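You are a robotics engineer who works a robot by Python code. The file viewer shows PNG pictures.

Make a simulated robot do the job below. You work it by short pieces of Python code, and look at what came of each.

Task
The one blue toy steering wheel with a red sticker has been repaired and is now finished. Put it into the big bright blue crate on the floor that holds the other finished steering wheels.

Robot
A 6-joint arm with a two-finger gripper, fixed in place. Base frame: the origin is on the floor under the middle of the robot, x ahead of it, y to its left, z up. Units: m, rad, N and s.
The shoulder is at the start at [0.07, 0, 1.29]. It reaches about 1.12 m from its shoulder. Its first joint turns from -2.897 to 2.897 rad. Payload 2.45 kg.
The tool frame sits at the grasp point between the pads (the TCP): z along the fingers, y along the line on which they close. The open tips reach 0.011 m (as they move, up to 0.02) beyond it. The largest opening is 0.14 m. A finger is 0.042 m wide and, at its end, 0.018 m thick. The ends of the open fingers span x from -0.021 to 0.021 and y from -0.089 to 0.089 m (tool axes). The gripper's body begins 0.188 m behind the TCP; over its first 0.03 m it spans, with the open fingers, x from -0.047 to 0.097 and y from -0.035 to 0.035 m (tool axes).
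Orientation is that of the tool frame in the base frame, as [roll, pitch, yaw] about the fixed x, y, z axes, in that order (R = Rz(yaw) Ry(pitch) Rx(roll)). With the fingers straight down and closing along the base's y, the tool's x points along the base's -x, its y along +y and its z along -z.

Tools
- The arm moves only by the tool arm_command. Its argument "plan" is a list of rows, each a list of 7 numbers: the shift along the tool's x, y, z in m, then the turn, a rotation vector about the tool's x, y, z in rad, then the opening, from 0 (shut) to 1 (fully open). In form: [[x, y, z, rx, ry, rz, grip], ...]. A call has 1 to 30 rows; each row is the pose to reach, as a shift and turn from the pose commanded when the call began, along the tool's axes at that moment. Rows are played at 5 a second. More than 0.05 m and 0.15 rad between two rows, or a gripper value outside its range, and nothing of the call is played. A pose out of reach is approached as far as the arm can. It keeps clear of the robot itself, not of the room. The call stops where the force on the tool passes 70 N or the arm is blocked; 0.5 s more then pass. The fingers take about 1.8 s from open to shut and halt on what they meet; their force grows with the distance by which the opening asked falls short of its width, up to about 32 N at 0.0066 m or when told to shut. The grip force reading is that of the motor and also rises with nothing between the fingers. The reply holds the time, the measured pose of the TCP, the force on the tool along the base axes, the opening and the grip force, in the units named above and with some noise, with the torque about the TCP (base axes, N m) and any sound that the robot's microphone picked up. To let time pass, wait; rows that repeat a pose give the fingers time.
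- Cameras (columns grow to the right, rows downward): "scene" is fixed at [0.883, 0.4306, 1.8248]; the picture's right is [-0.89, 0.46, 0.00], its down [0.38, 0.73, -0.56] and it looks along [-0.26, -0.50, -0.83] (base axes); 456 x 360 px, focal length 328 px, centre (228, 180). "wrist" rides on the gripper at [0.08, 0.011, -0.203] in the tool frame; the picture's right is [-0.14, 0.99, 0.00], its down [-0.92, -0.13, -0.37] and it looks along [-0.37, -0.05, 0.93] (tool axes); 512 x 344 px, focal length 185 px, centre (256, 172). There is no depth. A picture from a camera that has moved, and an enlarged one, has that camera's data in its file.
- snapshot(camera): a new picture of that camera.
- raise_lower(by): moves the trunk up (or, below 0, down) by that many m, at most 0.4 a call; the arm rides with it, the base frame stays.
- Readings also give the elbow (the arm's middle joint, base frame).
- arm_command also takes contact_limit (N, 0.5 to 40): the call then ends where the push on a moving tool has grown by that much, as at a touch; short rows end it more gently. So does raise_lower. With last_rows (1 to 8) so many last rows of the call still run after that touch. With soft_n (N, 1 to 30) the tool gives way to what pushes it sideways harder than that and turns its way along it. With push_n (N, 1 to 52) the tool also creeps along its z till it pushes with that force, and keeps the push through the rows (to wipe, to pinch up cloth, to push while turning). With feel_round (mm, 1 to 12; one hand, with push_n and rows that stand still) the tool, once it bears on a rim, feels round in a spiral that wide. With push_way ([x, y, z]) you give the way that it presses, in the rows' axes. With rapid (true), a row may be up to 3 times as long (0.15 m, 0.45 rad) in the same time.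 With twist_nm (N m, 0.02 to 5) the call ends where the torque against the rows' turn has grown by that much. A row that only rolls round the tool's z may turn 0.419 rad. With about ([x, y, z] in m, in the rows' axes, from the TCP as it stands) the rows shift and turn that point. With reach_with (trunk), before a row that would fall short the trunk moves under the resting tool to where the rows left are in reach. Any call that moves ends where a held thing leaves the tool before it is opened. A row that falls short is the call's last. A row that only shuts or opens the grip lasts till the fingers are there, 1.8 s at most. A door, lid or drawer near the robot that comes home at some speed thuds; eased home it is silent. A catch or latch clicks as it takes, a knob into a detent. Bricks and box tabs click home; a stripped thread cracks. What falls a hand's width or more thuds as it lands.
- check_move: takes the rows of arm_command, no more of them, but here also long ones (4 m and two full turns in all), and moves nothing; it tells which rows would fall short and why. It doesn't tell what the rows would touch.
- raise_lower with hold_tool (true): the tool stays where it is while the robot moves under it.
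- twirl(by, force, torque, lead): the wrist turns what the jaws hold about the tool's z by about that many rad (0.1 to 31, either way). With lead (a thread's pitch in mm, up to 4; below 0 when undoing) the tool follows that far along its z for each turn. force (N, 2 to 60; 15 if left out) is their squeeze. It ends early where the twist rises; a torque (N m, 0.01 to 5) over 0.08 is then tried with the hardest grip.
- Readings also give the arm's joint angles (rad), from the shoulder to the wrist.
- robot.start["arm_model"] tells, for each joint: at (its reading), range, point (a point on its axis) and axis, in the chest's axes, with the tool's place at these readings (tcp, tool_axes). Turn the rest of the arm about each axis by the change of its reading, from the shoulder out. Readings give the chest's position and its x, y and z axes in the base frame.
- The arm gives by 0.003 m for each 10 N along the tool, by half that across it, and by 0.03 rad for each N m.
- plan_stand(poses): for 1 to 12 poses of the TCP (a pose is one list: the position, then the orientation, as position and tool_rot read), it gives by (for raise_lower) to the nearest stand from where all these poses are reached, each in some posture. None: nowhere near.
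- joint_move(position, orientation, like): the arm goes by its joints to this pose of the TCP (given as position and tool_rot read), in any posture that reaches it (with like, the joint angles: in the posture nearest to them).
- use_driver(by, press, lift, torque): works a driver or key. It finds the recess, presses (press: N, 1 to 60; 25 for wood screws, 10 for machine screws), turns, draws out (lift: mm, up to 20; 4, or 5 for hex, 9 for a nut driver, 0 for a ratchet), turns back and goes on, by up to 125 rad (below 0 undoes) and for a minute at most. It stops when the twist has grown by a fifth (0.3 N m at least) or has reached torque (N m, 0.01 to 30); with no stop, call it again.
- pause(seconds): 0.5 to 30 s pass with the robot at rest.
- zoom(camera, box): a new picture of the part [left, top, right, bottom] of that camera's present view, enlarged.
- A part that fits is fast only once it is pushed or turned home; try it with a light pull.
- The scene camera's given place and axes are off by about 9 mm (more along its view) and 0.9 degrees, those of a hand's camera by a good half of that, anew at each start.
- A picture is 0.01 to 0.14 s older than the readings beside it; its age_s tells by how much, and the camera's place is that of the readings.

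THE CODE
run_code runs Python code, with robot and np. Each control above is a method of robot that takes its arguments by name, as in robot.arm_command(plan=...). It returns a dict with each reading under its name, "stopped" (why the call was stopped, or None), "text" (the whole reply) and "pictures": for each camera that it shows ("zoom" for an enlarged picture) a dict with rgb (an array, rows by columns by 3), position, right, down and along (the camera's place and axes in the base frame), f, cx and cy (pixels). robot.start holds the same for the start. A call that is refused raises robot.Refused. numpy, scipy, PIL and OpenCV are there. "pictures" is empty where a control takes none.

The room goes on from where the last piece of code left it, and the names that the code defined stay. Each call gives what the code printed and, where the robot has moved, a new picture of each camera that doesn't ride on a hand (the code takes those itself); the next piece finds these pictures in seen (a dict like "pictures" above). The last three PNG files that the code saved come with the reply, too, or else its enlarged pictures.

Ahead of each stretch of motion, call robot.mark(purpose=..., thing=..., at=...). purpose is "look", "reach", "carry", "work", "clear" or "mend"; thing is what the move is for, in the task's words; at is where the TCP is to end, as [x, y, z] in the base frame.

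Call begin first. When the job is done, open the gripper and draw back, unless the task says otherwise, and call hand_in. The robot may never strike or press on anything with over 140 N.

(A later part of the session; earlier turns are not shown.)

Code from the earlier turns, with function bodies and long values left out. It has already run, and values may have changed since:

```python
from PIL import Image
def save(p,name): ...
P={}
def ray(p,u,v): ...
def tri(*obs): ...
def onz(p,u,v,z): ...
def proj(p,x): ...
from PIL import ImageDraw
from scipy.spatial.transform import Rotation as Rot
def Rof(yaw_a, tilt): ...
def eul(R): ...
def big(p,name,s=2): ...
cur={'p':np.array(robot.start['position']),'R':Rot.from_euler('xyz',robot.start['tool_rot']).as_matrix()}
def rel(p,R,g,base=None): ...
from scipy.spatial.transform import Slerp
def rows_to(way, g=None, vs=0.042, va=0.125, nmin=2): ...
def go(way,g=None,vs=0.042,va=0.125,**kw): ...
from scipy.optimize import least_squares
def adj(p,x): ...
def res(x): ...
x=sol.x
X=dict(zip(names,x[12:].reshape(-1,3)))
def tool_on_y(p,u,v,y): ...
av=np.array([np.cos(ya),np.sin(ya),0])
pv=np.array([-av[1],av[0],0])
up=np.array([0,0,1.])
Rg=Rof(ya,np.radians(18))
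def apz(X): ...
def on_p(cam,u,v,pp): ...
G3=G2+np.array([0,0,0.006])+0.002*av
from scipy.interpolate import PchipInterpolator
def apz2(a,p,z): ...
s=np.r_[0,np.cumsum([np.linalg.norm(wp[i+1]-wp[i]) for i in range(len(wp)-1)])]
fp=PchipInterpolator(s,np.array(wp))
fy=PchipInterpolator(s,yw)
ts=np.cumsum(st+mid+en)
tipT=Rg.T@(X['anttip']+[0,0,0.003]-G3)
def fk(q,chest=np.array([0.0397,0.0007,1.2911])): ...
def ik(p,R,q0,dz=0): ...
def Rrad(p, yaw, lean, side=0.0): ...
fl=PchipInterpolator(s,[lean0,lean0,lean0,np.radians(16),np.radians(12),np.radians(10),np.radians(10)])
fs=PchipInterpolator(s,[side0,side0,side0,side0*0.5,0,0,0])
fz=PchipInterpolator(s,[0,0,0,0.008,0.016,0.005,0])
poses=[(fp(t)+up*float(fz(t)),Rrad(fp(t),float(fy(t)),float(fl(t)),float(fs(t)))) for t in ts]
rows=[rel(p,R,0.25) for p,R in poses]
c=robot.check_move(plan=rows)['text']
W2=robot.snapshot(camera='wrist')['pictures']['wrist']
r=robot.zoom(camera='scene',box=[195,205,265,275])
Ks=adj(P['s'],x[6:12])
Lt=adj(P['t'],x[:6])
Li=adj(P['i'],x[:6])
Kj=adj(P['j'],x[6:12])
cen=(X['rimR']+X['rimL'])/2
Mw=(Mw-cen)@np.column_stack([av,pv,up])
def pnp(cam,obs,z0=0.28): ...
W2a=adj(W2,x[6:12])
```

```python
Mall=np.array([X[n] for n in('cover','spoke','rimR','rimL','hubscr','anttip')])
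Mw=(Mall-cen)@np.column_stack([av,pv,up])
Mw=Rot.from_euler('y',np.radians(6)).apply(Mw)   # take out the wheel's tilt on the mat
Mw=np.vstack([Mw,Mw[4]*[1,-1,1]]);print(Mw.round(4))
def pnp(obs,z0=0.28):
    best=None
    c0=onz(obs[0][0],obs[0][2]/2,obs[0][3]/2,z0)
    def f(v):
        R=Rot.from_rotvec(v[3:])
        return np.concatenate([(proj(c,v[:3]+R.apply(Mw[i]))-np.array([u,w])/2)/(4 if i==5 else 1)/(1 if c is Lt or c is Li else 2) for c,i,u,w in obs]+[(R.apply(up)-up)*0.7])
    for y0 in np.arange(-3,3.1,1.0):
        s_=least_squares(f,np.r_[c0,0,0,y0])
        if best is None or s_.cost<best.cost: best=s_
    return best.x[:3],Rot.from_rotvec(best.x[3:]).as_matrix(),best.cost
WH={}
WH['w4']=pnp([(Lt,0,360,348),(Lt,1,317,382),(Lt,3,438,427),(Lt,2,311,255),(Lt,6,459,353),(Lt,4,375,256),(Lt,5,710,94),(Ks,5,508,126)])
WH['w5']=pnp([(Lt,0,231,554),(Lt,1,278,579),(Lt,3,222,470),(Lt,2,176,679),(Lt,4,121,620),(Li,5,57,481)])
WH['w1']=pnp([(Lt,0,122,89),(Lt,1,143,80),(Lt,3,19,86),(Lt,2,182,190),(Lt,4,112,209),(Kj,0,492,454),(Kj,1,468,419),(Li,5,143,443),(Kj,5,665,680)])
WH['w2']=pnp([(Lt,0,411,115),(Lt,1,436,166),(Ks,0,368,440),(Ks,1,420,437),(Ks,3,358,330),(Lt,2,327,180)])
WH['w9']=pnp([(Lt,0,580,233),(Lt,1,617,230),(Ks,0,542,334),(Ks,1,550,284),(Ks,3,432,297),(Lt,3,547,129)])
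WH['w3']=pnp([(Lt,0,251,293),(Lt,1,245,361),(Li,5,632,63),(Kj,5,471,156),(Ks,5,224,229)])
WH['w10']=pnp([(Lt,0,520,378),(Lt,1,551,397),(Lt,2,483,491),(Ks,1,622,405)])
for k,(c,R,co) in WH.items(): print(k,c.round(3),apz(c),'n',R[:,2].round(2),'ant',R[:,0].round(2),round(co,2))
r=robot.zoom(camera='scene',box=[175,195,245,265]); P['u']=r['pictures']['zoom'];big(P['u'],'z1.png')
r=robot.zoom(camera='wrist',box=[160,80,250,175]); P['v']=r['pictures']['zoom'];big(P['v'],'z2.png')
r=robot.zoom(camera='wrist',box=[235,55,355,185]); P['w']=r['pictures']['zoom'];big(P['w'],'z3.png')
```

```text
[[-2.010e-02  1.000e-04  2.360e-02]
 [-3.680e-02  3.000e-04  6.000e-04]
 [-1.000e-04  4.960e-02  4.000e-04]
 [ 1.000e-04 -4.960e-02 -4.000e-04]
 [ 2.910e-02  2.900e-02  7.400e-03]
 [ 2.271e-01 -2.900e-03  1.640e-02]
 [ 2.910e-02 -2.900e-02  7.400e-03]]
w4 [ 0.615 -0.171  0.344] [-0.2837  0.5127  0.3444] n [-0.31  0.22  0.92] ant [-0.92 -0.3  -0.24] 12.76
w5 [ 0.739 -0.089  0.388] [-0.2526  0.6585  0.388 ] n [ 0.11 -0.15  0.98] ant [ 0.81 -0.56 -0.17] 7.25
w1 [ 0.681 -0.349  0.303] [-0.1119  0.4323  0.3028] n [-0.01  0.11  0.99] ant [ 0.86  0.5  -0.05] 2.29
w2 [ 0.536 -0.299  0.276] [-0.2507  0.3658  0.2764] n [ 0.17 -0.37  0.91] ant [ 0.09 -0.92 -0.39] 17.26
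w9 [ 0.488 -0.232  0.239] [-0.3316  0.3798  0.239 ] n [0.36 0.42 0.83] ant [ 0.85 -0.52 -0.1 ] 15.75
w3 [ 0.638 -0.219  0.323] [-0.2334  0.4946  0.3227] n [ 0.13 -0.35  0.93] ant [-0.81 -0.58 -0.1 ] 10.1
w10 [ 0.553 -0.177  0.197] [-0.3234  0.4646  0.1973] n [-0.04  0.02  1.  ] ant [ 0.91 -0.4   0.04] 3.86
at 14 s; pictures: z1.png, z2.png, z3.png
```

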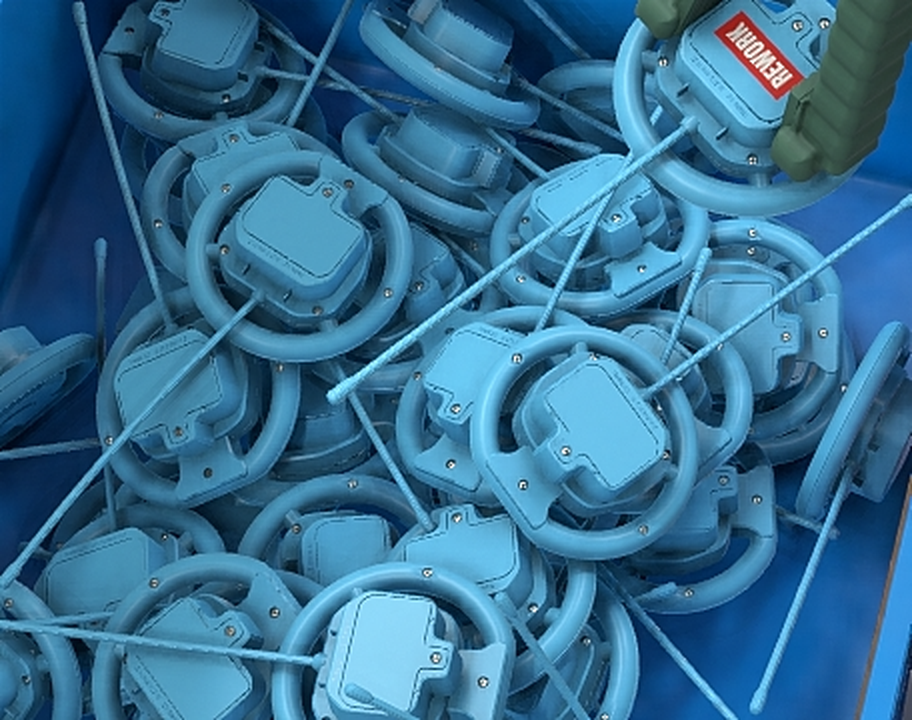

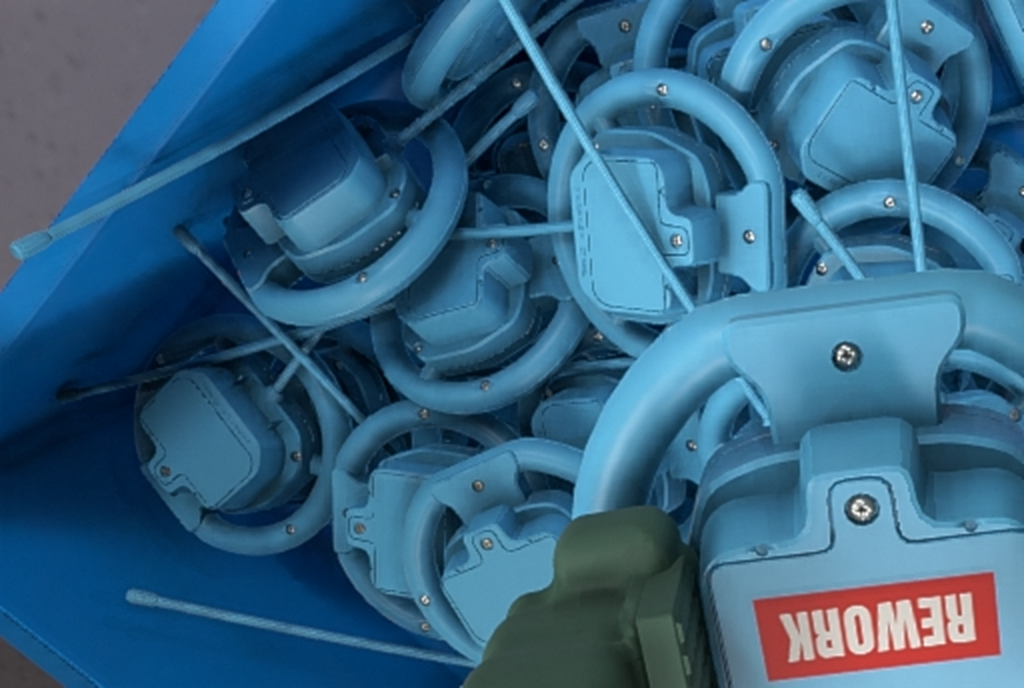

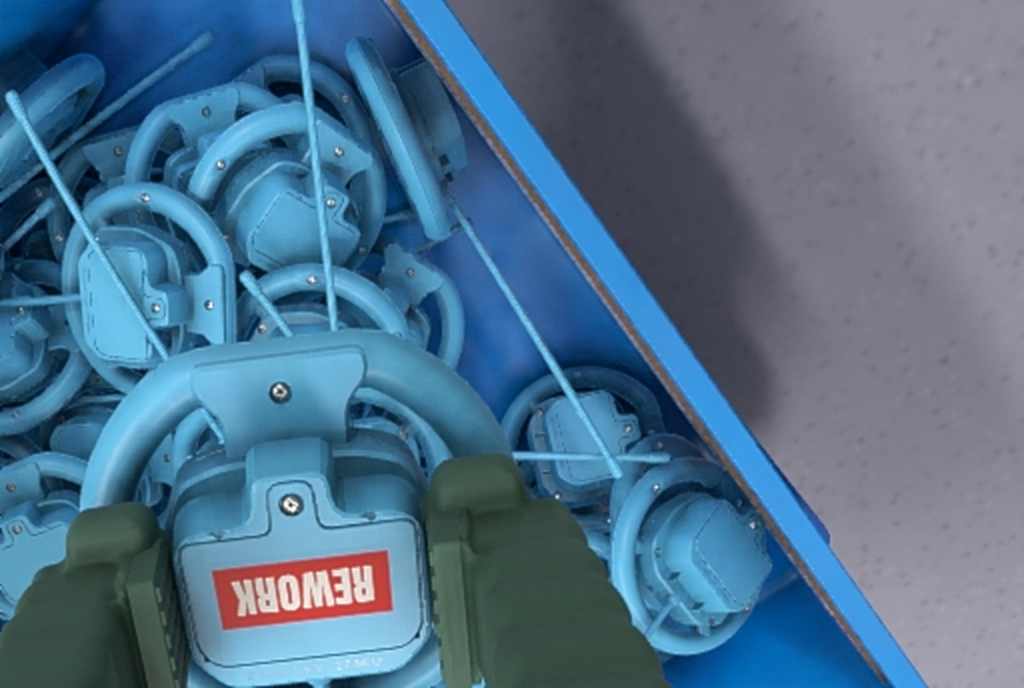

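```python
Lu=adj(P['u'],x[:6]);Kv=adj(P['v'],x[6:12])
for n,a,b in [('w13 cover',(492,244),(484,157)),('w13 rim',(486,385),(469,213)),('w13 hs',(417,347),(421,178)),('w19 rim',(362,279),(441,93)),('w19 hs',(396,192),(495,80)),('w19 root',(403,135),(512,82)),
  ('w20 rim',(597,340),(476,246)),('w21 cover',(360,526),(236,139)),('w21 rim',(424,413),(291,123)),('w1 cover',(487,543),(328,192)),('w1 spoke',(478,486),(349,184)),('w1 rim',(425,599),(226,189)),('w11 rim',(889,202),(712,346)),('w11 hs',(821,268),(653,336)),('w3 tip',(0,0),(0,0))][:-1]:
    p,e_=tri((Kv,a[0]/2,a[1]/2),(Lu,b[0]/2,b[1]/2));print(n,p,e_[0])
def pnp2(obs):
    c=[pnp([(cm,{2:3,3:2,4:6,6:4}.get(i,i) if sw else i,u,v) for cm,i,u,v in obs]) for sw in(0,1)]
    return min(c,key=lambda t:t[2])
WH['w13']=pnp2([(Lu,0,484,157),(Kv,0,492,244),(Lu,2,469,213),(Kv,2,486,385),(Kv,4,417,347),(Lu,4,421,178)])
WH['w19']=pnp2([(Lu,2,441,93),(Kv,2,362,279),(Kv,4,396,192),(Lu,4,495,80),(Kv,1,248,254)])
WH['w21']=pnp2([(Lu,0,236,139),(Kv,0,360,526),(Kv,2,424,413),(Lu,2,291,123)])
WH['w20']=pnp2([(Lu,0,420,273),(Kv,2,597,340),(Lu,2,476,246)])
WH['w1']=pnp([(Lt,0,122,89),(Lt,1,143,80),(Lt,3,19,86),(Lt,2,182,190),(Lt,4,112,209),(Kv,0,487,543),(Kv,1,478,486),(Kv,3,425,599),(Li,5,143,443),(Kj,5,665,680)])
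for k,(c,R,co) in WH.items(): print(k,c.round(3),apz(c),'n',R[:,2].round(2),'ant',R[:,0].round(2),round(co,2))
def draw(cam,rgb,name,extra={}):
    im=Image.fromarray(rgb).resize((rgb.shape[1]*2,rgb.shape[0]*2),Image.LANCZOS);dr=ImageDraw.Draw(im)
    th=np.linspace(0,2*np.pi,40)
    for k,(c,R,*_) in {**WH,**extra}.items():
        col='red' if k in extra else 'yellow'
        dr.line([tuple(proj(cam,c+R@[0.0496*np.cos(t),0.0496*np.sin(t),-0.006])*2) for t in th],fill=col)
        dr.line([tuple(proj(cam,c+R@np.array(t))*2) for t in ([0.03,0,0.016],[0.227,0,0.016])],fill=col)
        dr.text(tuple(proj(cam,c)*2),k,fill=col)
    im.save(name)
draw(Lu,P['u']['rgb'],'z1.png');draw(Kv,P['v']['rgb'],'z2.png')
```

```text
w13 cover [ 0.5681 -0.3863  0.2395] 0.0023
w13 rim [ 0.6027 -0.3508  0.2972] 0.0205
w13 hs [ 0.6077 -0.3977  0.2573] 0.0176
w19 rim [ 0.5791 -0.4212  0.2743] 0.0091
w19 hs [ 0.5471 -0.4169  0.2603] 0.0036
w19 root [ 0.5319 -0.4281  0.2268] 0.0023
w20 rim [ 0.5976 -0.3351  0.253 ] 0.0037
w21 cover [ 0.6879 -0.431   0.286 ] 0.0032
w21 rim [ 0.6512 -0.4303  0.2495] 0.0118
w1 cover [ 0.6642 -0.3591  0.3277] 0.003
w1 spoke [ 0.6497 -0.3698  0.3064] 0.0032
w1 rim [ 0.7067 -0.3942  0.308 ] 0.003
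w11 rim [ 0.5189 -0.2188  0.2733] 0.002
w11 hs [ 0.5452 -0.239   0.2762] 0.0054
w4 [ 0.615 -0.171  0.344] [-0.2837  0.5127  0.3444] n [-0.31  0.22  0.92] ant [-0.92 -0.3  -0.24] 12.76
w5 [ 0.739 -0.089  0.388] [-0.2526  0.6585  0.388 ] n [ 0.11 -0.15  0.98] ant [ 0.81 -0.56 -0.17] 7.25
w1 [ 0.681 -0.35   0.302] [-0.1107  0.4311  0.3021] n [-0.01  0.14  0.99] ant [ 0.86  0.5  -0.06] 19.0
w2 [ 0.536 -0.299  0.276] [-0.2507  0.3658  0.2764] n [ 0.17 -0.37  0.91] ant [ 0.09 -0.92 -0.39] 17.26
w9 [ 0.488 -0.232  0.239] [-0.3316  0.3798  0.239 ] n [0.36 0.42 0.83] ant [ 0.85 -0.52 -0.1 ] 15.75
w3 [ 0.638 -0.219  0.323] [-0.2334  0.4946  0.3227] n [ 0.13 -0.35  0.93] ant [-0.81 -0.58 -0.1 ] 10.1
w10 [ 0.553 -0.177  0.197] [-0.3234  0.4646  0.1973] n [-0.04  0.02  1.  ] ant [ 0.91 -0.4   0.04] 3.86
w13 [ 0.597 -0.393  0.234] [-0.1416  0.3417  0.2342] n [-0.84 -0.34  0.43] ant [ 0.51 -0.74  0.43] 240.48
w19 [ 0.56  -0.459  0.248] [-0.1216  0.2685  0.2481] n [-0.69 -0.19  0.7 ] ant [-0.61  0.67 -0.43] 28.11
w21 [ 0.692 -0.412  0.265] [-0.06    0.3951  0.2651] n [-0.47  0.    0.88] ant [-0.33  0.93 -0.18] 40.63
w20 [ 0.645 -0.328  0.266] [-0.1526  0.4217  0.2664] n [-0.24 -0.15  0.96] ant [ 0.2  -0.97 -0.11] 3.82
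at 14 s; pictures: z1.png, z2.png
```

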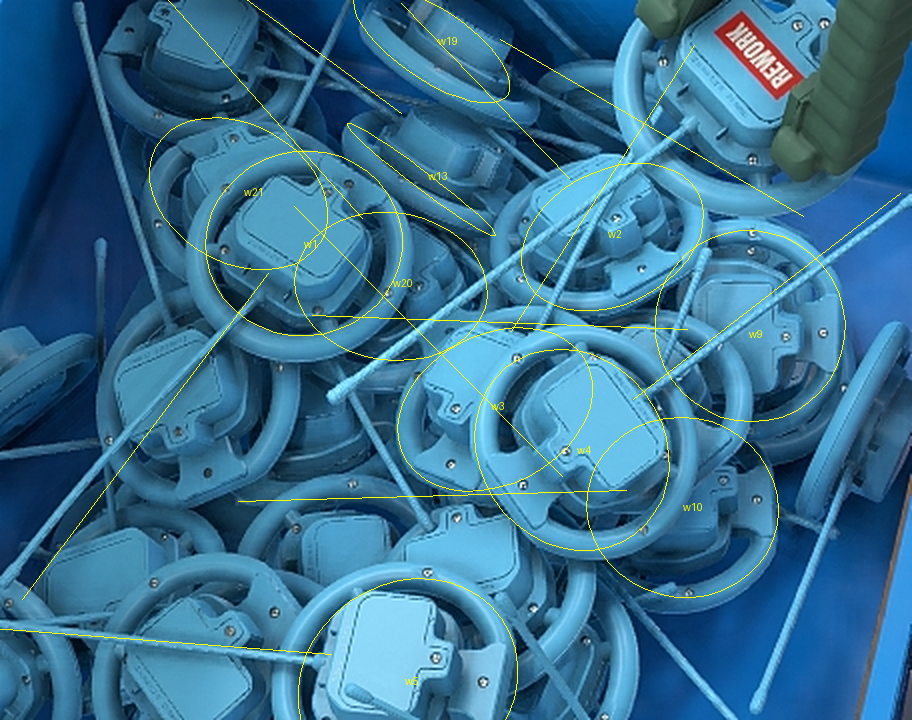

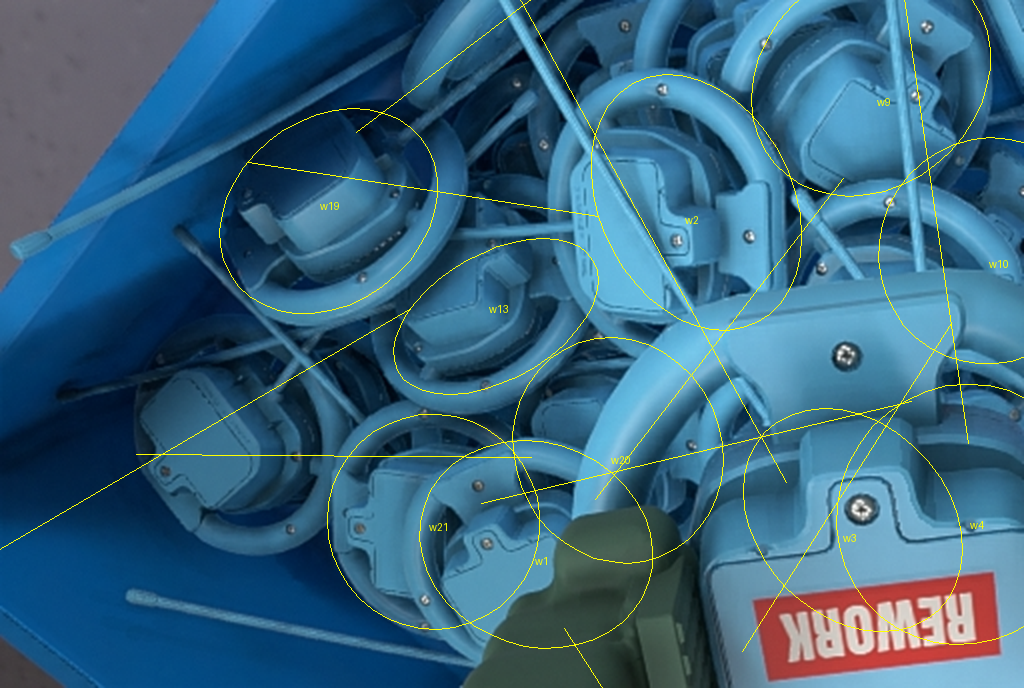

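```python
q0=np.array([0.398,1.398,0.0,1.801,0.005,-0.227,-0.674])
T=np.array([0.585,-0.383,0.33])
for ln in (14,18,22,26):
    o=[]
    for z in (0.35,0.34,0.33,0.32,0.31):
        p=np.r_[T[:2],z];R=Rrad(p,np.radians(-25),np.radians(ln))
        q,er=ik(p,R,np.array([0.6,1.9,0,0.9,0,0,-0.5]),-0.1)
        o.append((z,q[[1,3,5]].round(2).tolist(),round(er,3),robot.plan_stand(poses=[p.tolist()+eul(R)])['by']))
    print(ln);[print('  ',i) for i in o]
# the held wheel in the tool frame
Rw=np.column_stack([av,pv,up])@Rot.from_euler('y',np.radians(-7)).as_matrix()
cT=Rg.T@(cen-G3);RT=Rg.T@Rw
R=Rrad(T,np.radians(-25),np.radians(22));c=T+R@cT;print(c,apz(T+R@tipT),(R@RT)[:,2])
draw(Lu,P['u']['rgb'],'z1.png',{'new':(c,R@RT)});draw(Kv,P['v']['rgb'],'z2.png',{'new':(c,R@RT)})
```

```text
14
   (0.35, [1.97, 0.74, 0.19], np.float64(0.0), None)
   (0.34, [2.01, 0.67, 0.22], np.float64(0.0), None)
   (0.33, [2.06, 0.59, 0.25], np.float64(0.0), None)
   (0.32, [2.12, 0.48, 0.29], np.float64(0.0), None)
   (0.31, [2.22, 0.3, 0.38], np.float64(0.0), None)
18
   (0.35, [1.95, 0.83, 0.04], np.float64(0.0), -0.1)
   (0.34, [1.99, 0.78, 0.06], np.float64(0.0), None)
   (0.33, [2.03, 0.71, 0.09], np.float64(0.0), None)
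   (0.32, [2.07, 0.63, 0.12], np.float64(0.0), None)
   (0.31, [2.13, 0.54, 0.16], np.float64(0.0), None)
22
   (0.35, [1.94, 0.9, -0.09], np.float64(0.0), -0.1)
   (0.34, [1.98, 0.85, -0.07], np.float64(0.0), -0.1)
   (0.33, [2.02, 0.79, -0.05], np.float64(0.0), None)
   (0.32, [2.06, 0.72, -0.02], np.float64(0.0), None)
   (0.31, [2.1, 0.65, 0.01], np.float64(0.0), None)
26
   (0.35, [1.95, 0.96, -0.21], np.float64(0.0), -0.1)
   (0.34, [1.98, 0.9, -0.2], np.float64(0.0), -0.1)
   (0.33, [2.02, 0.85, -0.18], np.float64(0.0), -0.1)
   (0.32, [2.05, 0.79, -0.15], np.float64(0.0), None)
   (0.31, [2.1, 0.72, -0.12], np.float64(0.0), None)
[ 0.58682675 -0.38570083  0.29988308] [0.0545 0.4153 0.3567] [-0.13165563  0.14976804  0.97991649]
at 14 s; pictures: scene, z1.png, z2.png
```

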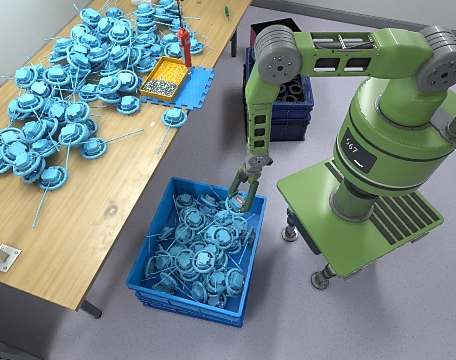

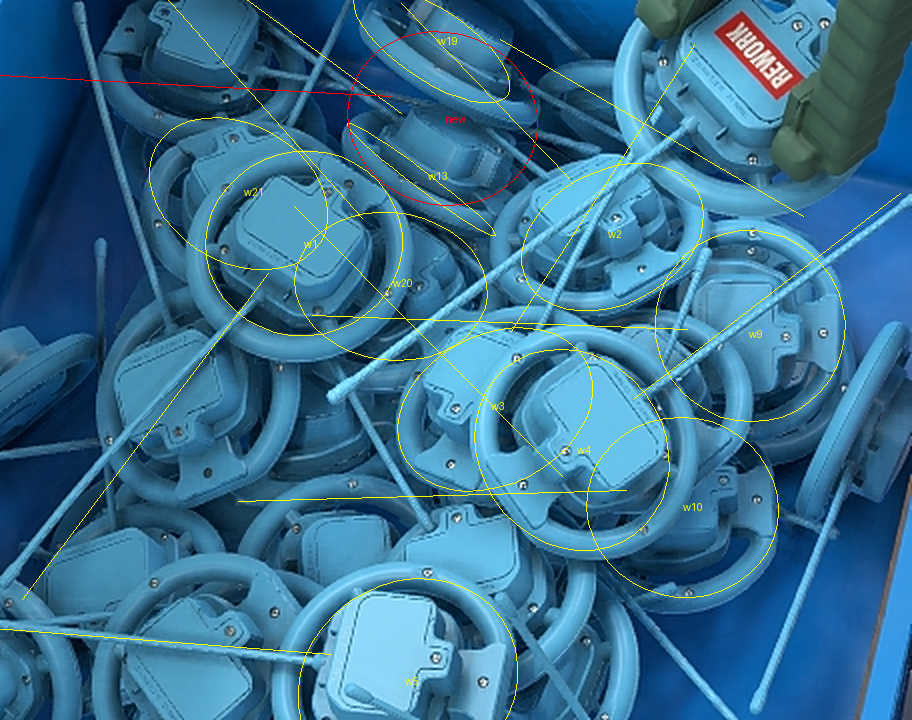

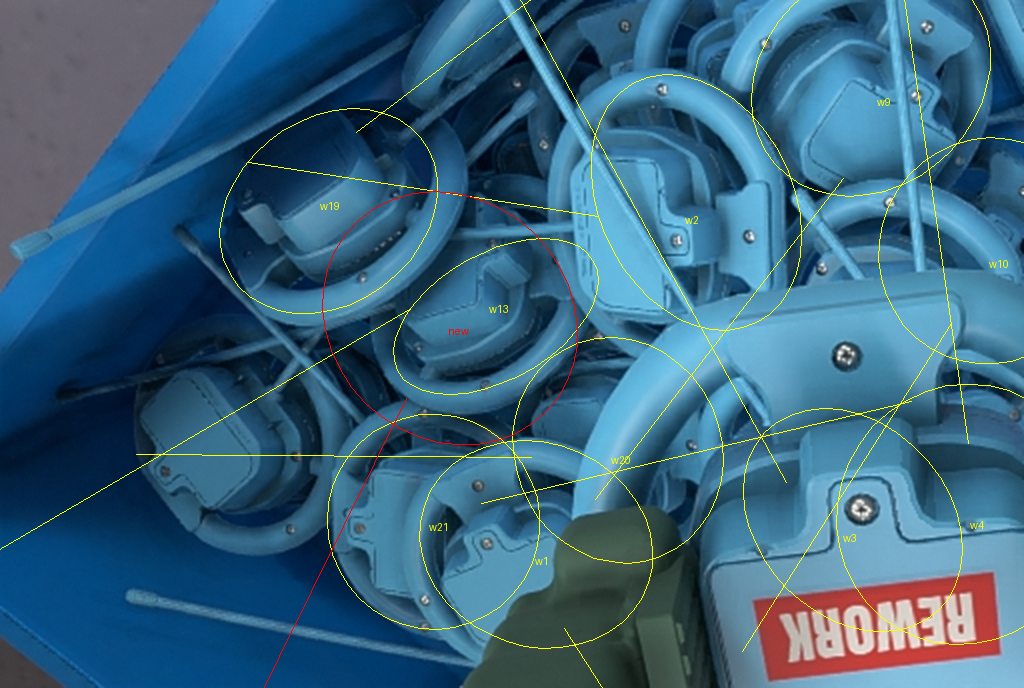

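```python
T=np.array([0.583,-0.380,0.33])
robot.mark(purpose='carry',thing='blue toy steering wheel with the red sticker',at=T.tolist())
r=robot.raise_lower(by=-0.1);print(r['text'])
cur['p']=cur['p']+[0,0,-0.1]
if np.linalg.norm(cur['p']-r['position'])>0.004: cur['p']=np.array(r['position'])
p0=cur['p'].copy();A1=T+[0,0,0.055]
wp=np.array([p0,[0.555,-0.29,0.465],[0.578,-0.365,0.415],A1])
s=np.r_[0,np.cumsum(np.linalg.norm(np.diff(wp,axis=0),axis=1))];fp=PchipInterpolator(s,wp)
w=np.array([.5,.9,1,1,1,1,.9,.7,.4]);ts=np.cumsum(w)/w.sum()*s[-1];ts[-1]=s[-1]
poses=[(fp(t),Rrad(fp(t),np.radians(15-40*t/s[-1]),np.radians(10+12*t/s[-1]))) for t in ts]
rows=[rel(p,R,0.25) for p,R in poses]
for p,R in poses: print(p.round(3),(p+R@tipT).round(3))
c=robot.check_move(plan=rows)['text'];print(c)
if 'every row' in c:
    r=robot.arm_command(plan=rows);print(r['text'])
    cur['p'],cur['R']=poses[-1]
    W3=robot.snapshot(camera='wrist')['pictures']['wrist'];big(W3,'z1.png')
    r=robot.zoom(camera='scene',box=[165,165,245,240]); P['x']=r['pictures']['zoom'];big(P['x'],'z2.png')
    r=robot.zoom(camera='wrist',box=[170,70,350,220]); P['y']=r['pictures']['zoom'];big(P['y'],'z3.png')
```

```text
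time_s: 15.9
position: [0.5197, -0.1896, 0.5207]
tool_rot: [-3.031, 0.136, -2.861]
wrist_force: [0.0, 0.1, -0.4]
wrist_torque: [-0.01, 0.02, 0.02]
opening: 0.0583
gripper_force: 32.1
joint angles: [0.4, 1.401, 0.0, 1.805, 0.007, -0.243, -0.677]
elbow: [0.4551, -0.1649, 1.2246]
trunk travel left (down, up): [0.0, 0.23]
chest position: [0.0389, -0.0, 1.1916]
chest axes: [[1.0, 0.0, -0.0002], [0.0, 1.0, 0.0001], [0.0002, -0.0001, 1.0]]
[ 0.525 -0.204  0.513] [ 0.745 -0.161  0.489]
[ 0.534 -0.23   0.5  ] [ 0.758 -0.205  0.482]
[ 0.544 -0.257  0.484] [ 0.769 -0.253  0.474]
[ 0.553 -0.285  0.468] [ 0.778 -0.301  0.465]
[ 0.562 -0.313  0.452] [ 0.785 -0.35   0.456]
[ 0.571 -0.342  0.435] [ 0.789 -0.398  0.446]
[ 0.578 -0.363  0.417] [ 0.79  -0.437  0.435]
[ 0.581 -0.375  0.398] [ 0.788 -0.462  0.421]
[ 0.583 -0.38   0.385] [ 0.786 -0.475  0.412]
every row is in reach
time_s: 18.2
position: [0.5835, -0.3805, 0.3855]
tool_rot: [-3.056, 0.379, 2.736]
wrist_force: [-0.8, 0.9, -1.1]
wrist_torque: [-0.06, -0.03, 0.04]
opening: 0.0583
gripper_force: 31.5
joint angles: [0.641, 1.829, 0.0, 1.087, -0.012, -0.162, -0.206]
elbow: [0.3845, -0.2339, 1.0449]
joints allow a turn about the tool's z of: [3.142, -2.793]
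trunk travel left (down, up): [0.0, 0.23]
chest position: [0.0387, 0.0002, 1.1915]
chest axes: [[1.0, 0.0, 0.0], [0.0, 1.0, -0.0001], [0.0, 0.0001, 1.0]]
at 18 s; pictures: scene, z1.png, z2.png, z3.png
```

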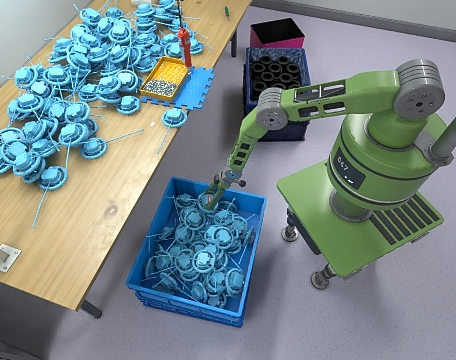

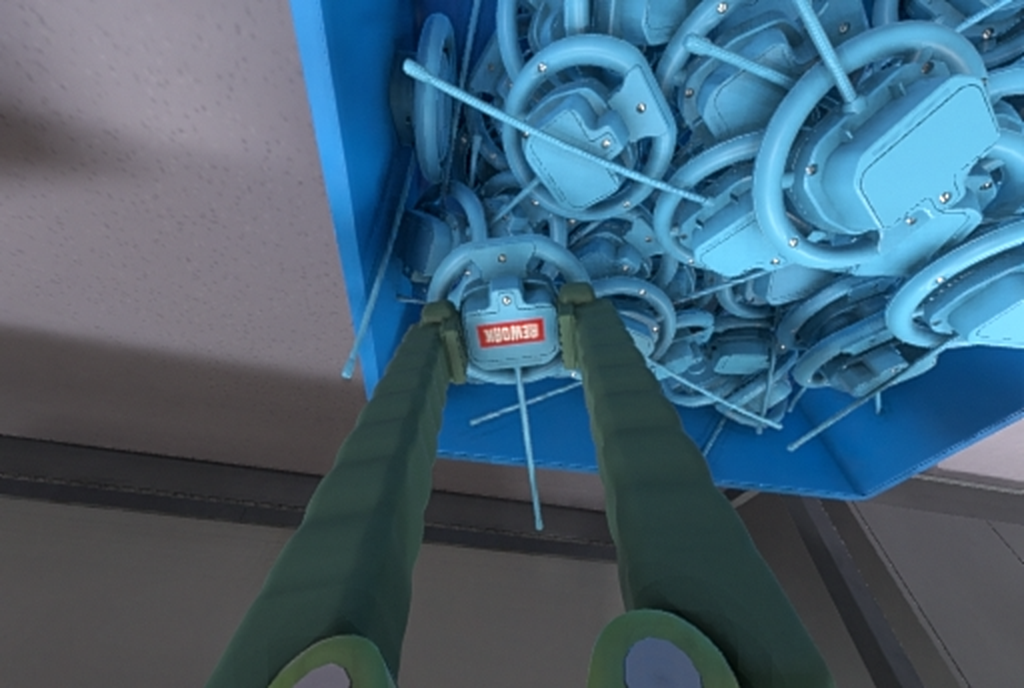

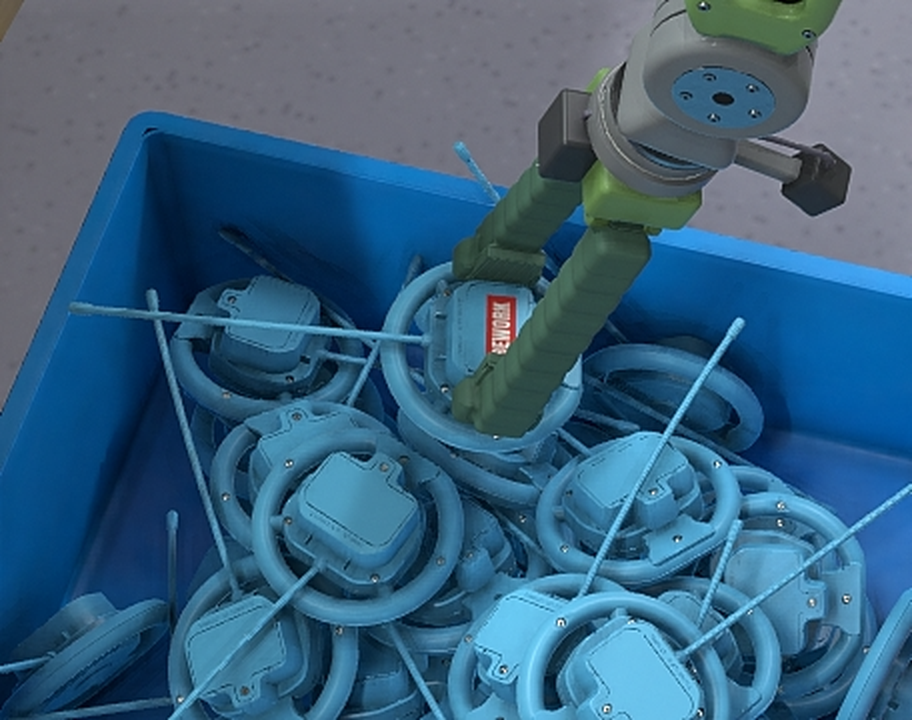

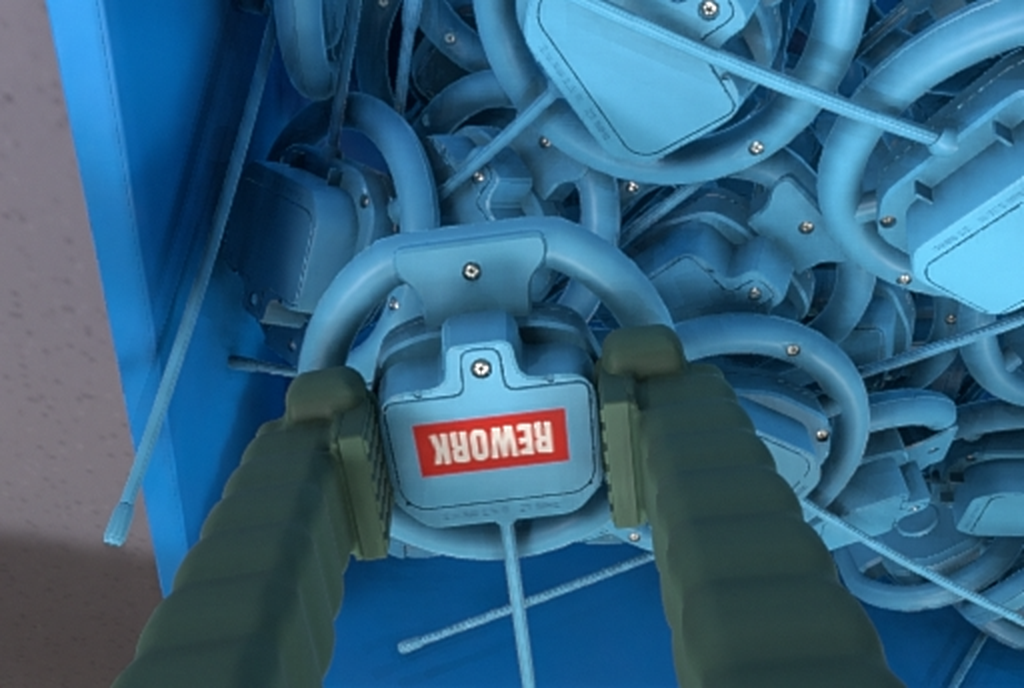

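```python
Ky=adj(P['y'],x[6:12]);Lx=adj(P['x'],x[:6])
for n,a,b in [('w13 cover',(492,244),(479,176)),('w19 rim',(362,279),(393,305)),('w19 hs',(396,192),(365,202)),('w20 rim',(597,340),(632,188)),('w7 tip',(130,596),(402,647))]:
    print(n,tri((Kv,a[0]/2,a[1]/2),(Ky,b[0]/2,b[1]/2)))
for n,a,b in [('w1 rim',(446,539),(793,350)),('w2 rim',(564,548),(756,148)),('w20 rim',(524,519),(632,188)),('w1 hs',(375,578),(822,435)),('w7 tip',(152,293),(402,647))]:
    print(n,tri((Lx,a[0]/2,a[1]/2),(Ky,b[0]/2,b[1]/2)))
print('w13 ring',tri((Kv,570/2,345/2),(Ky,600/2,225/2)),'w19 ring',tri((Kv,450/2,200/2),(Ky,425/2,200/2)))
for z in (0.33,0.32,0.315,0.31):
    p=np.r_[T[:2],z];print(z,robot.check_move(plan=[rel(p,cur['R'],0.25)])['text'])
```

```text
w13 cover (array([ 0.5658, -0.3844,  0.2479]), [0.0014, 0.0014])
w19 rim (array([ 0.585 , -0.4352,  0.2644]), [0.0004, 0.0004])
w19 hs (array([ 0.5519, -0.4263,  0.2459]), [0.0005, 0.0005])
w20 rim (array([ 0.6014, -0.3401,  0.2429]), [0.0017, 0.0017])
w7 tip (array([ 0.7405, -0.5425,  0.2921]), [0.0006, 0.0006])
w1 rim (array([ 0.6485, -0.3102,  0.3082]), [0.0012, 0.0012])
w2 rim (array([ 0.5899, -0.2937,  0.2785]), [0.0019, 0.0019])
w20 rim (array([ 0.5962, -0.3357,  0.2473]), [0.0029, 0.0029])
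w1 hs (array([ 0.6922, -0.3111,  0.3043]), [0.0019, 0.0019])
w7 tip (array([ 0.732 , -0.533 ,  0.2993]), [0.0014, 0.0014])
w13 ring (array([ 0.6096, -0.3561,  0.2365]), [0.001, 0.001]) w19 ring (array([ 0.5281, -0.3689,  0.3423]), [0.0017, 0.0017])
0.33 every row is in reach
0.32 every row is in reach
0.315 every row is in reach
0.31 would fall short: row 1 (row 1: joint 2 at its end (1 is at the shoulder); short by 0.004 m and 0.0 rad; no clear posture reaches the last pose from here; with reach_with the robot looks for a place from which the rows are in reach)
at 18 s; pictures: scene
```

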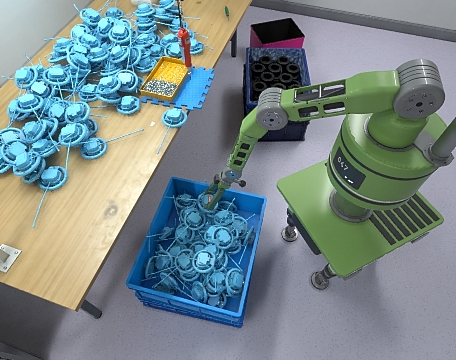

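```python
T=np.array([0.579,-0.381,0.313]);RT_=Rrad(T,np.radians(-25),np.radians(22))
sl=Slerp([0,1],Rot.from_matrix([cur['R'],RT_]))
rows=[rel(cur['p']+(T-cur['p'])*t,sl(t).as_matrix(),0.25) for t in np.linspace(0,1,15)[1:]]
print(robot.check_move(plan=rows)['text'])
robot.mark(purpose='carry',thing='blue toy steering wheel with the red sticker',at=T.tolist())
r=robot.arm_command(plan=rows,contact_limit=2.5);print(r['text'],r['stopped']);rl=r
W3=robot.snapshot(camera='wrist')['pictures']['wrist'];big(W3,'z1.png')
r=robot.zoom(camera='scene',box=[165,165,245,240]); P['x2']=r['pictures']['zoom'];big(P['x2'],'z2.png')
r=robot.zoom(camera='wrist',box=[170,70,350,220]); P['y2']=r['pictures']['zoom'];big(P['y2'],'z3.png')
```

```text
every row is in reach
time_s: 21.5
position: [0.5799, -0.3791, 0.3261]
tool_rot: [-3.054, 0.377, 2.736]
wrist_force: [0.0, 1.0, -0.9]
wrist_torque: [-0.04, -0.01, 0.0]
opening: 0.0583
gripper_force: 31.7
joint angles: [0.644, 2.021, 0.0, 0.801, -0.047, -0.068, -0.175]
elbow: [0.3552, -0.2147, 0.9762]
joints allow a turn about the tool's z of: [3.491, -2.967]
trunk travel left (down, up): [-0.002, 0.228]
chest position: [0.0388, -0.0, 1.1915]
chest axes: [[1.0, 0.0, -0.0001], [0.0, 1.0, 0.0001], [0.0001, -0.0001, 1.0]]
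stopped in row 14: the force on the tool changed by as much as was asked; the commanded pose now lies on the row's line, as far along as the tool got stopped in row 14: the force on the tool changed by as much as was asked; the commanded pose now lies on the row's line, as far along as the tool got
at 22 s; pictures: scene, z1.png, z2.png, z3.png
```

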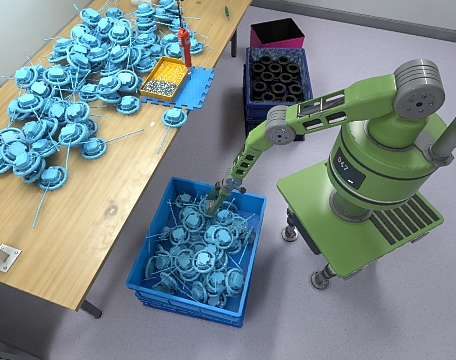

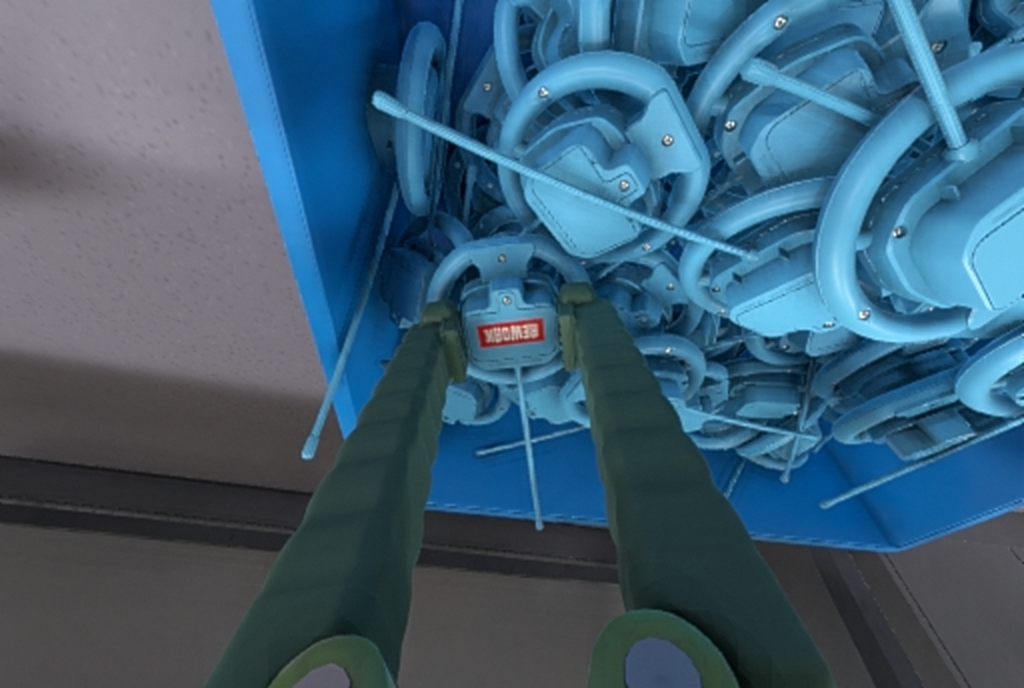

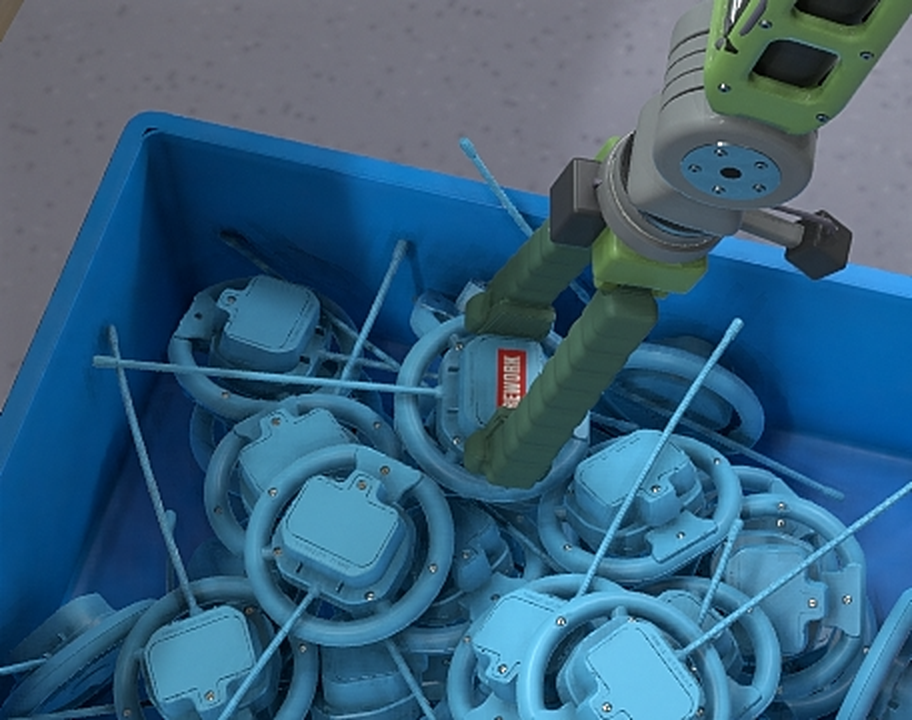

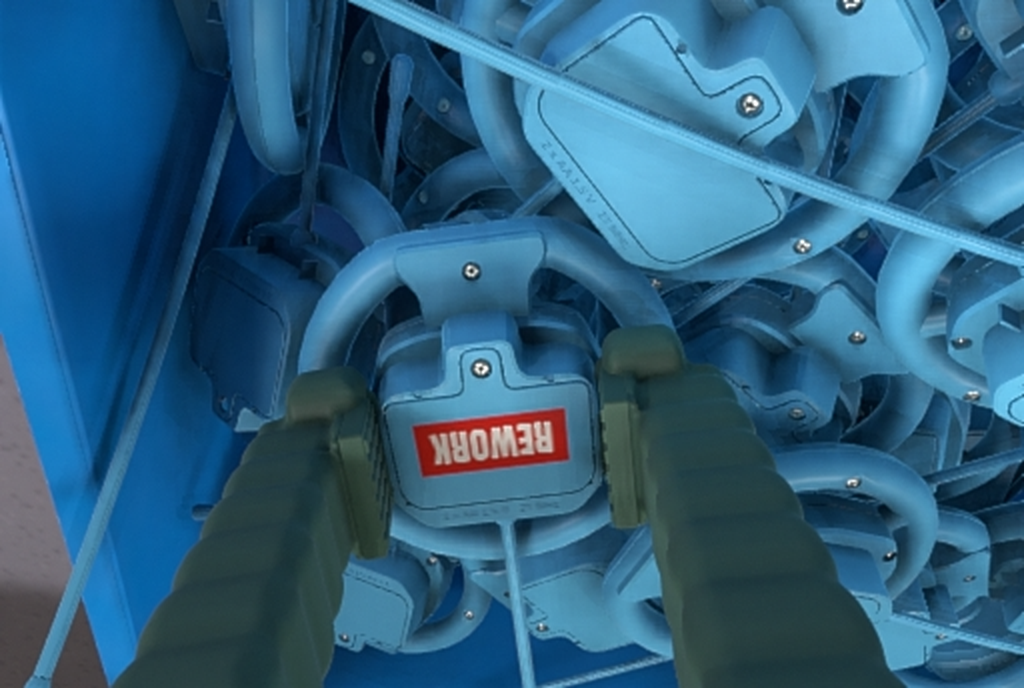

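```python
cur['p']=np.array(rl['position']);cur['R']=Rot.from_euler('xyz',rl['tool_rot']).as_matrix()
E=np.array([0.51,-0.325,0.56])
robot.mark(purpose='clear',thing='blue toy steering wheel with the red sticker',at=E.tolist())
r=robot.arm_command(plan=[[0,0,0,0,0,0,0.58]]*2);print(r['text']);rl=r;cur['g']=0.58
W3=robot.snapshot(camera='wrist')['pictures']['wrist'];big(W3,'z1.png')
r=robot.zoom(camera='scene',box=[165,165,245,240]); P['x3']=r['pictures']['zoom'];big(P['x3'],'z2.png')
r=robot.zoom(camera='wrist',box=[170,70,350,220]); P['y3']=r['pictures']['zoom'];big(P['y3'],'z3.png')
```

```text
time_s: 22.5
position: [0.5799, -0.3791, 0.3262]
tool_rot: [-3.054, 0.377, 2.736]
wrist_force: [0.4, 0.7, -0.6]
mean force: [0.0, 0.0, -0.25]
wrist_torque: [0.0, 0.01, -0.03]
opening: 0.0816
gripper_force: 0.0
joint angles: [0.644, 2.021, 0.0, 0.801, -0.047, -0.068, -0.175]
elbow: [0.354, -0.212, 0.9738]
joints allow a turn about the tool's z of: [3.491, -2.967]
trunk travel left (down, up): [-0.002, 0.228]
chest position: [0.0387, 0.0001, 1.1915]
chest axes: [[1.0, 0.0, 0.0], [0.0, 1.0, 0.0], [0.0, 0.0, 1.0]]
at 23 s; pictures: scene, z1.png, z2.png, z3.png
```

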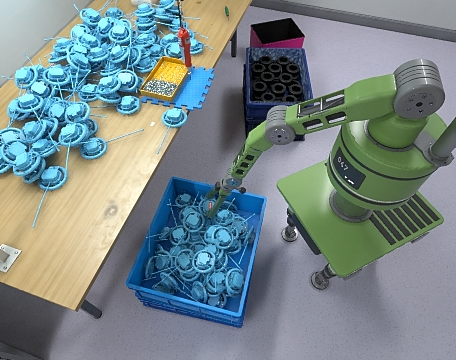

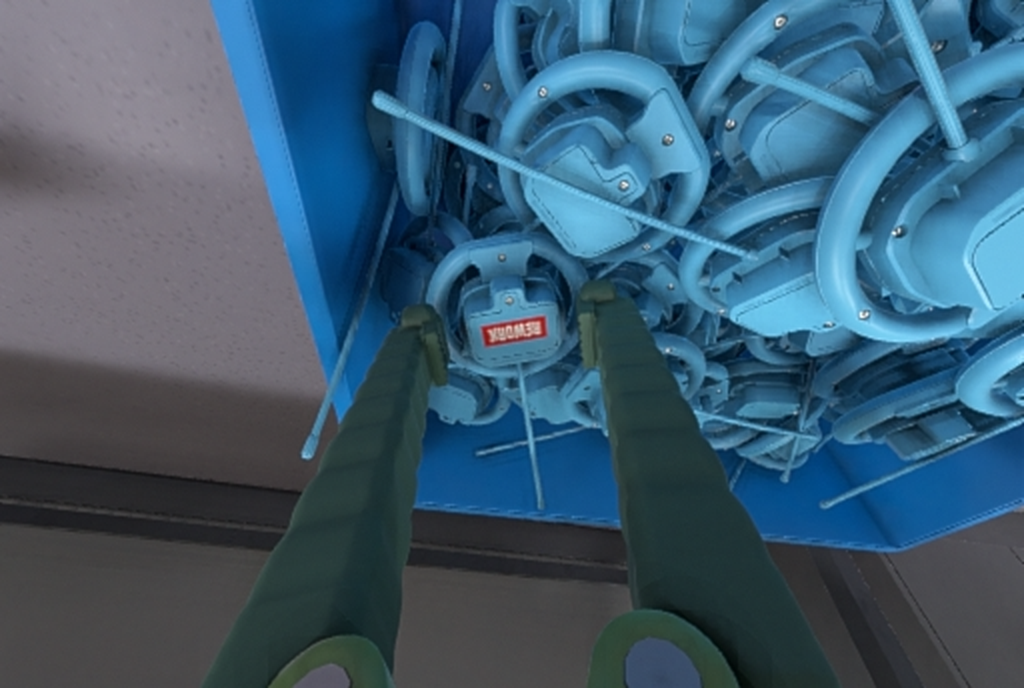

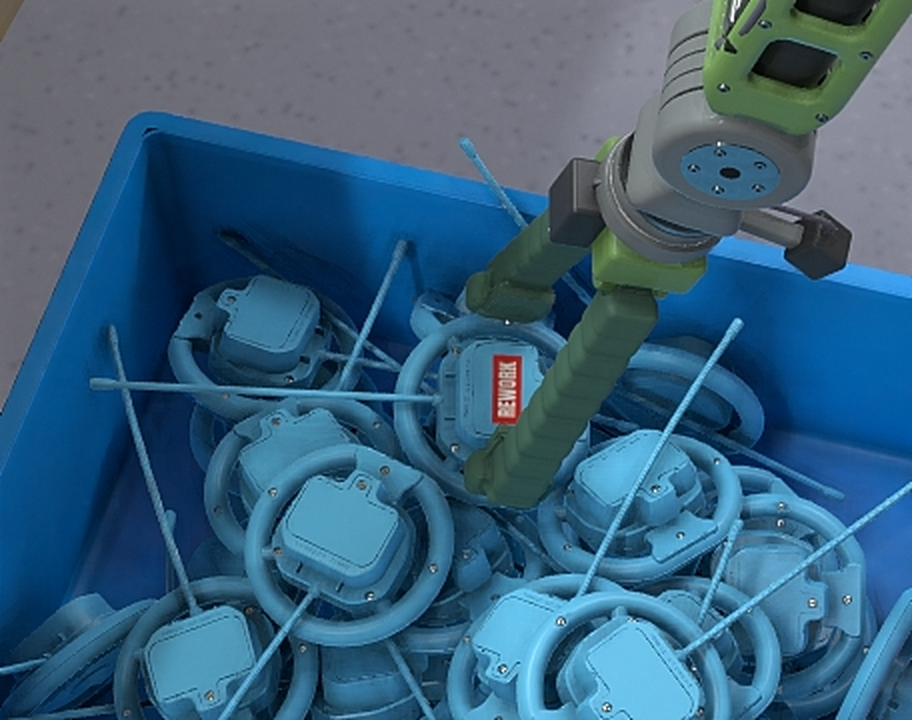

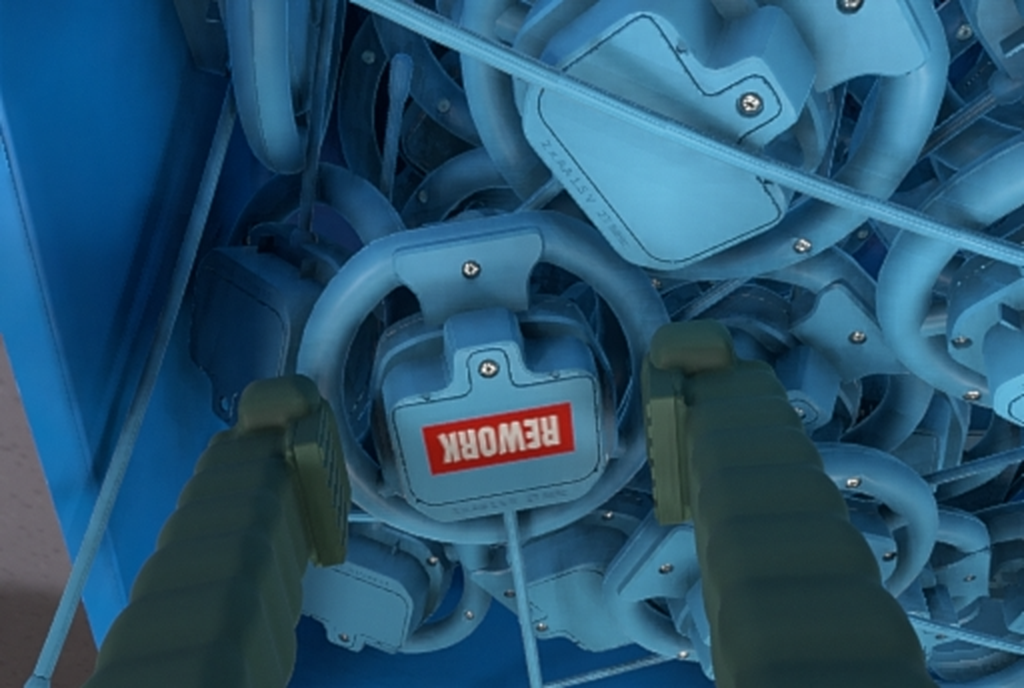

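```python
ds=[0.012,0.035,0.07,0.11,0.15,0.185,0.21,0.22];gs=[0.58,0.58,0.58,0.7,0.85,1,1,1]
rows=[[0,0,-d,0,0,0,g] for d,g in zip(ds,gs)]
E=cur['p']-0.22*cur['R'][:,2]
c=robot.check_move(plan=rows)['text'];print(c)
if 'every row' in c:
    robot.mark(purpose='clear',thing='blue toy steering wheel with the red sticker',at=E.tolist())
    r=robot.arm_command(plan=rows);print(r['text'])
    W4=robot.snapshot(camera='wrist')['pictures']['wrist'];big(W4,'z1.png')
    r=robot.zoom(camera='scene',box=[115,165,285,335]); P['z']=r['pictures']['zoom']
    Image.fromarray(np.hstack([P['d']['rgb'][:,40:400],P['z']['rgb'][:,40:400]])).resize((1440,720),Image.LANCZOS).save('z2.png')
    r=robot.zoom(camera='scene',box=[120,0,240,110]); P['z2']=r['pictures']['zoom']
    Image.fromarray(np.hstack([P['c']['rgb'],P['z2']['rgb']])).resize((1368,540),Image.LANCZOS).save('z3.png')
```

```text
every row is in reach
time_s: 24.6
position: [0.5135, -0.332, 0.5305]
tool_rot: [-3.051, 0.378, 2.738]
wrist_force: [0.9, 0.6, -0.8]
wrist_torque: [0.0, -0.02, -0.01]
opening: 0.1398
gripper_force: 0.0
joint angles: [0.644, 1.424, 0.0, 1.782, 0.002, -0.45, -0.225]
elbow: [0.4051, -0.2493, 1.2137]
joints allow a turn about the tool's z of: [3.142, -2.793]
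trunk travel left (down, up): [-0.002, 0.228]
chest position: [0.0386, -0.0, 1.1915]
chest axes: [[1.0, 0.0, 0.0001], [0.0, 1.0, 0.0001], [-0.0001, -0.0001, 1.0]]
at 25 s; pictures: scene, z1.png, z2.png, z3.png
```

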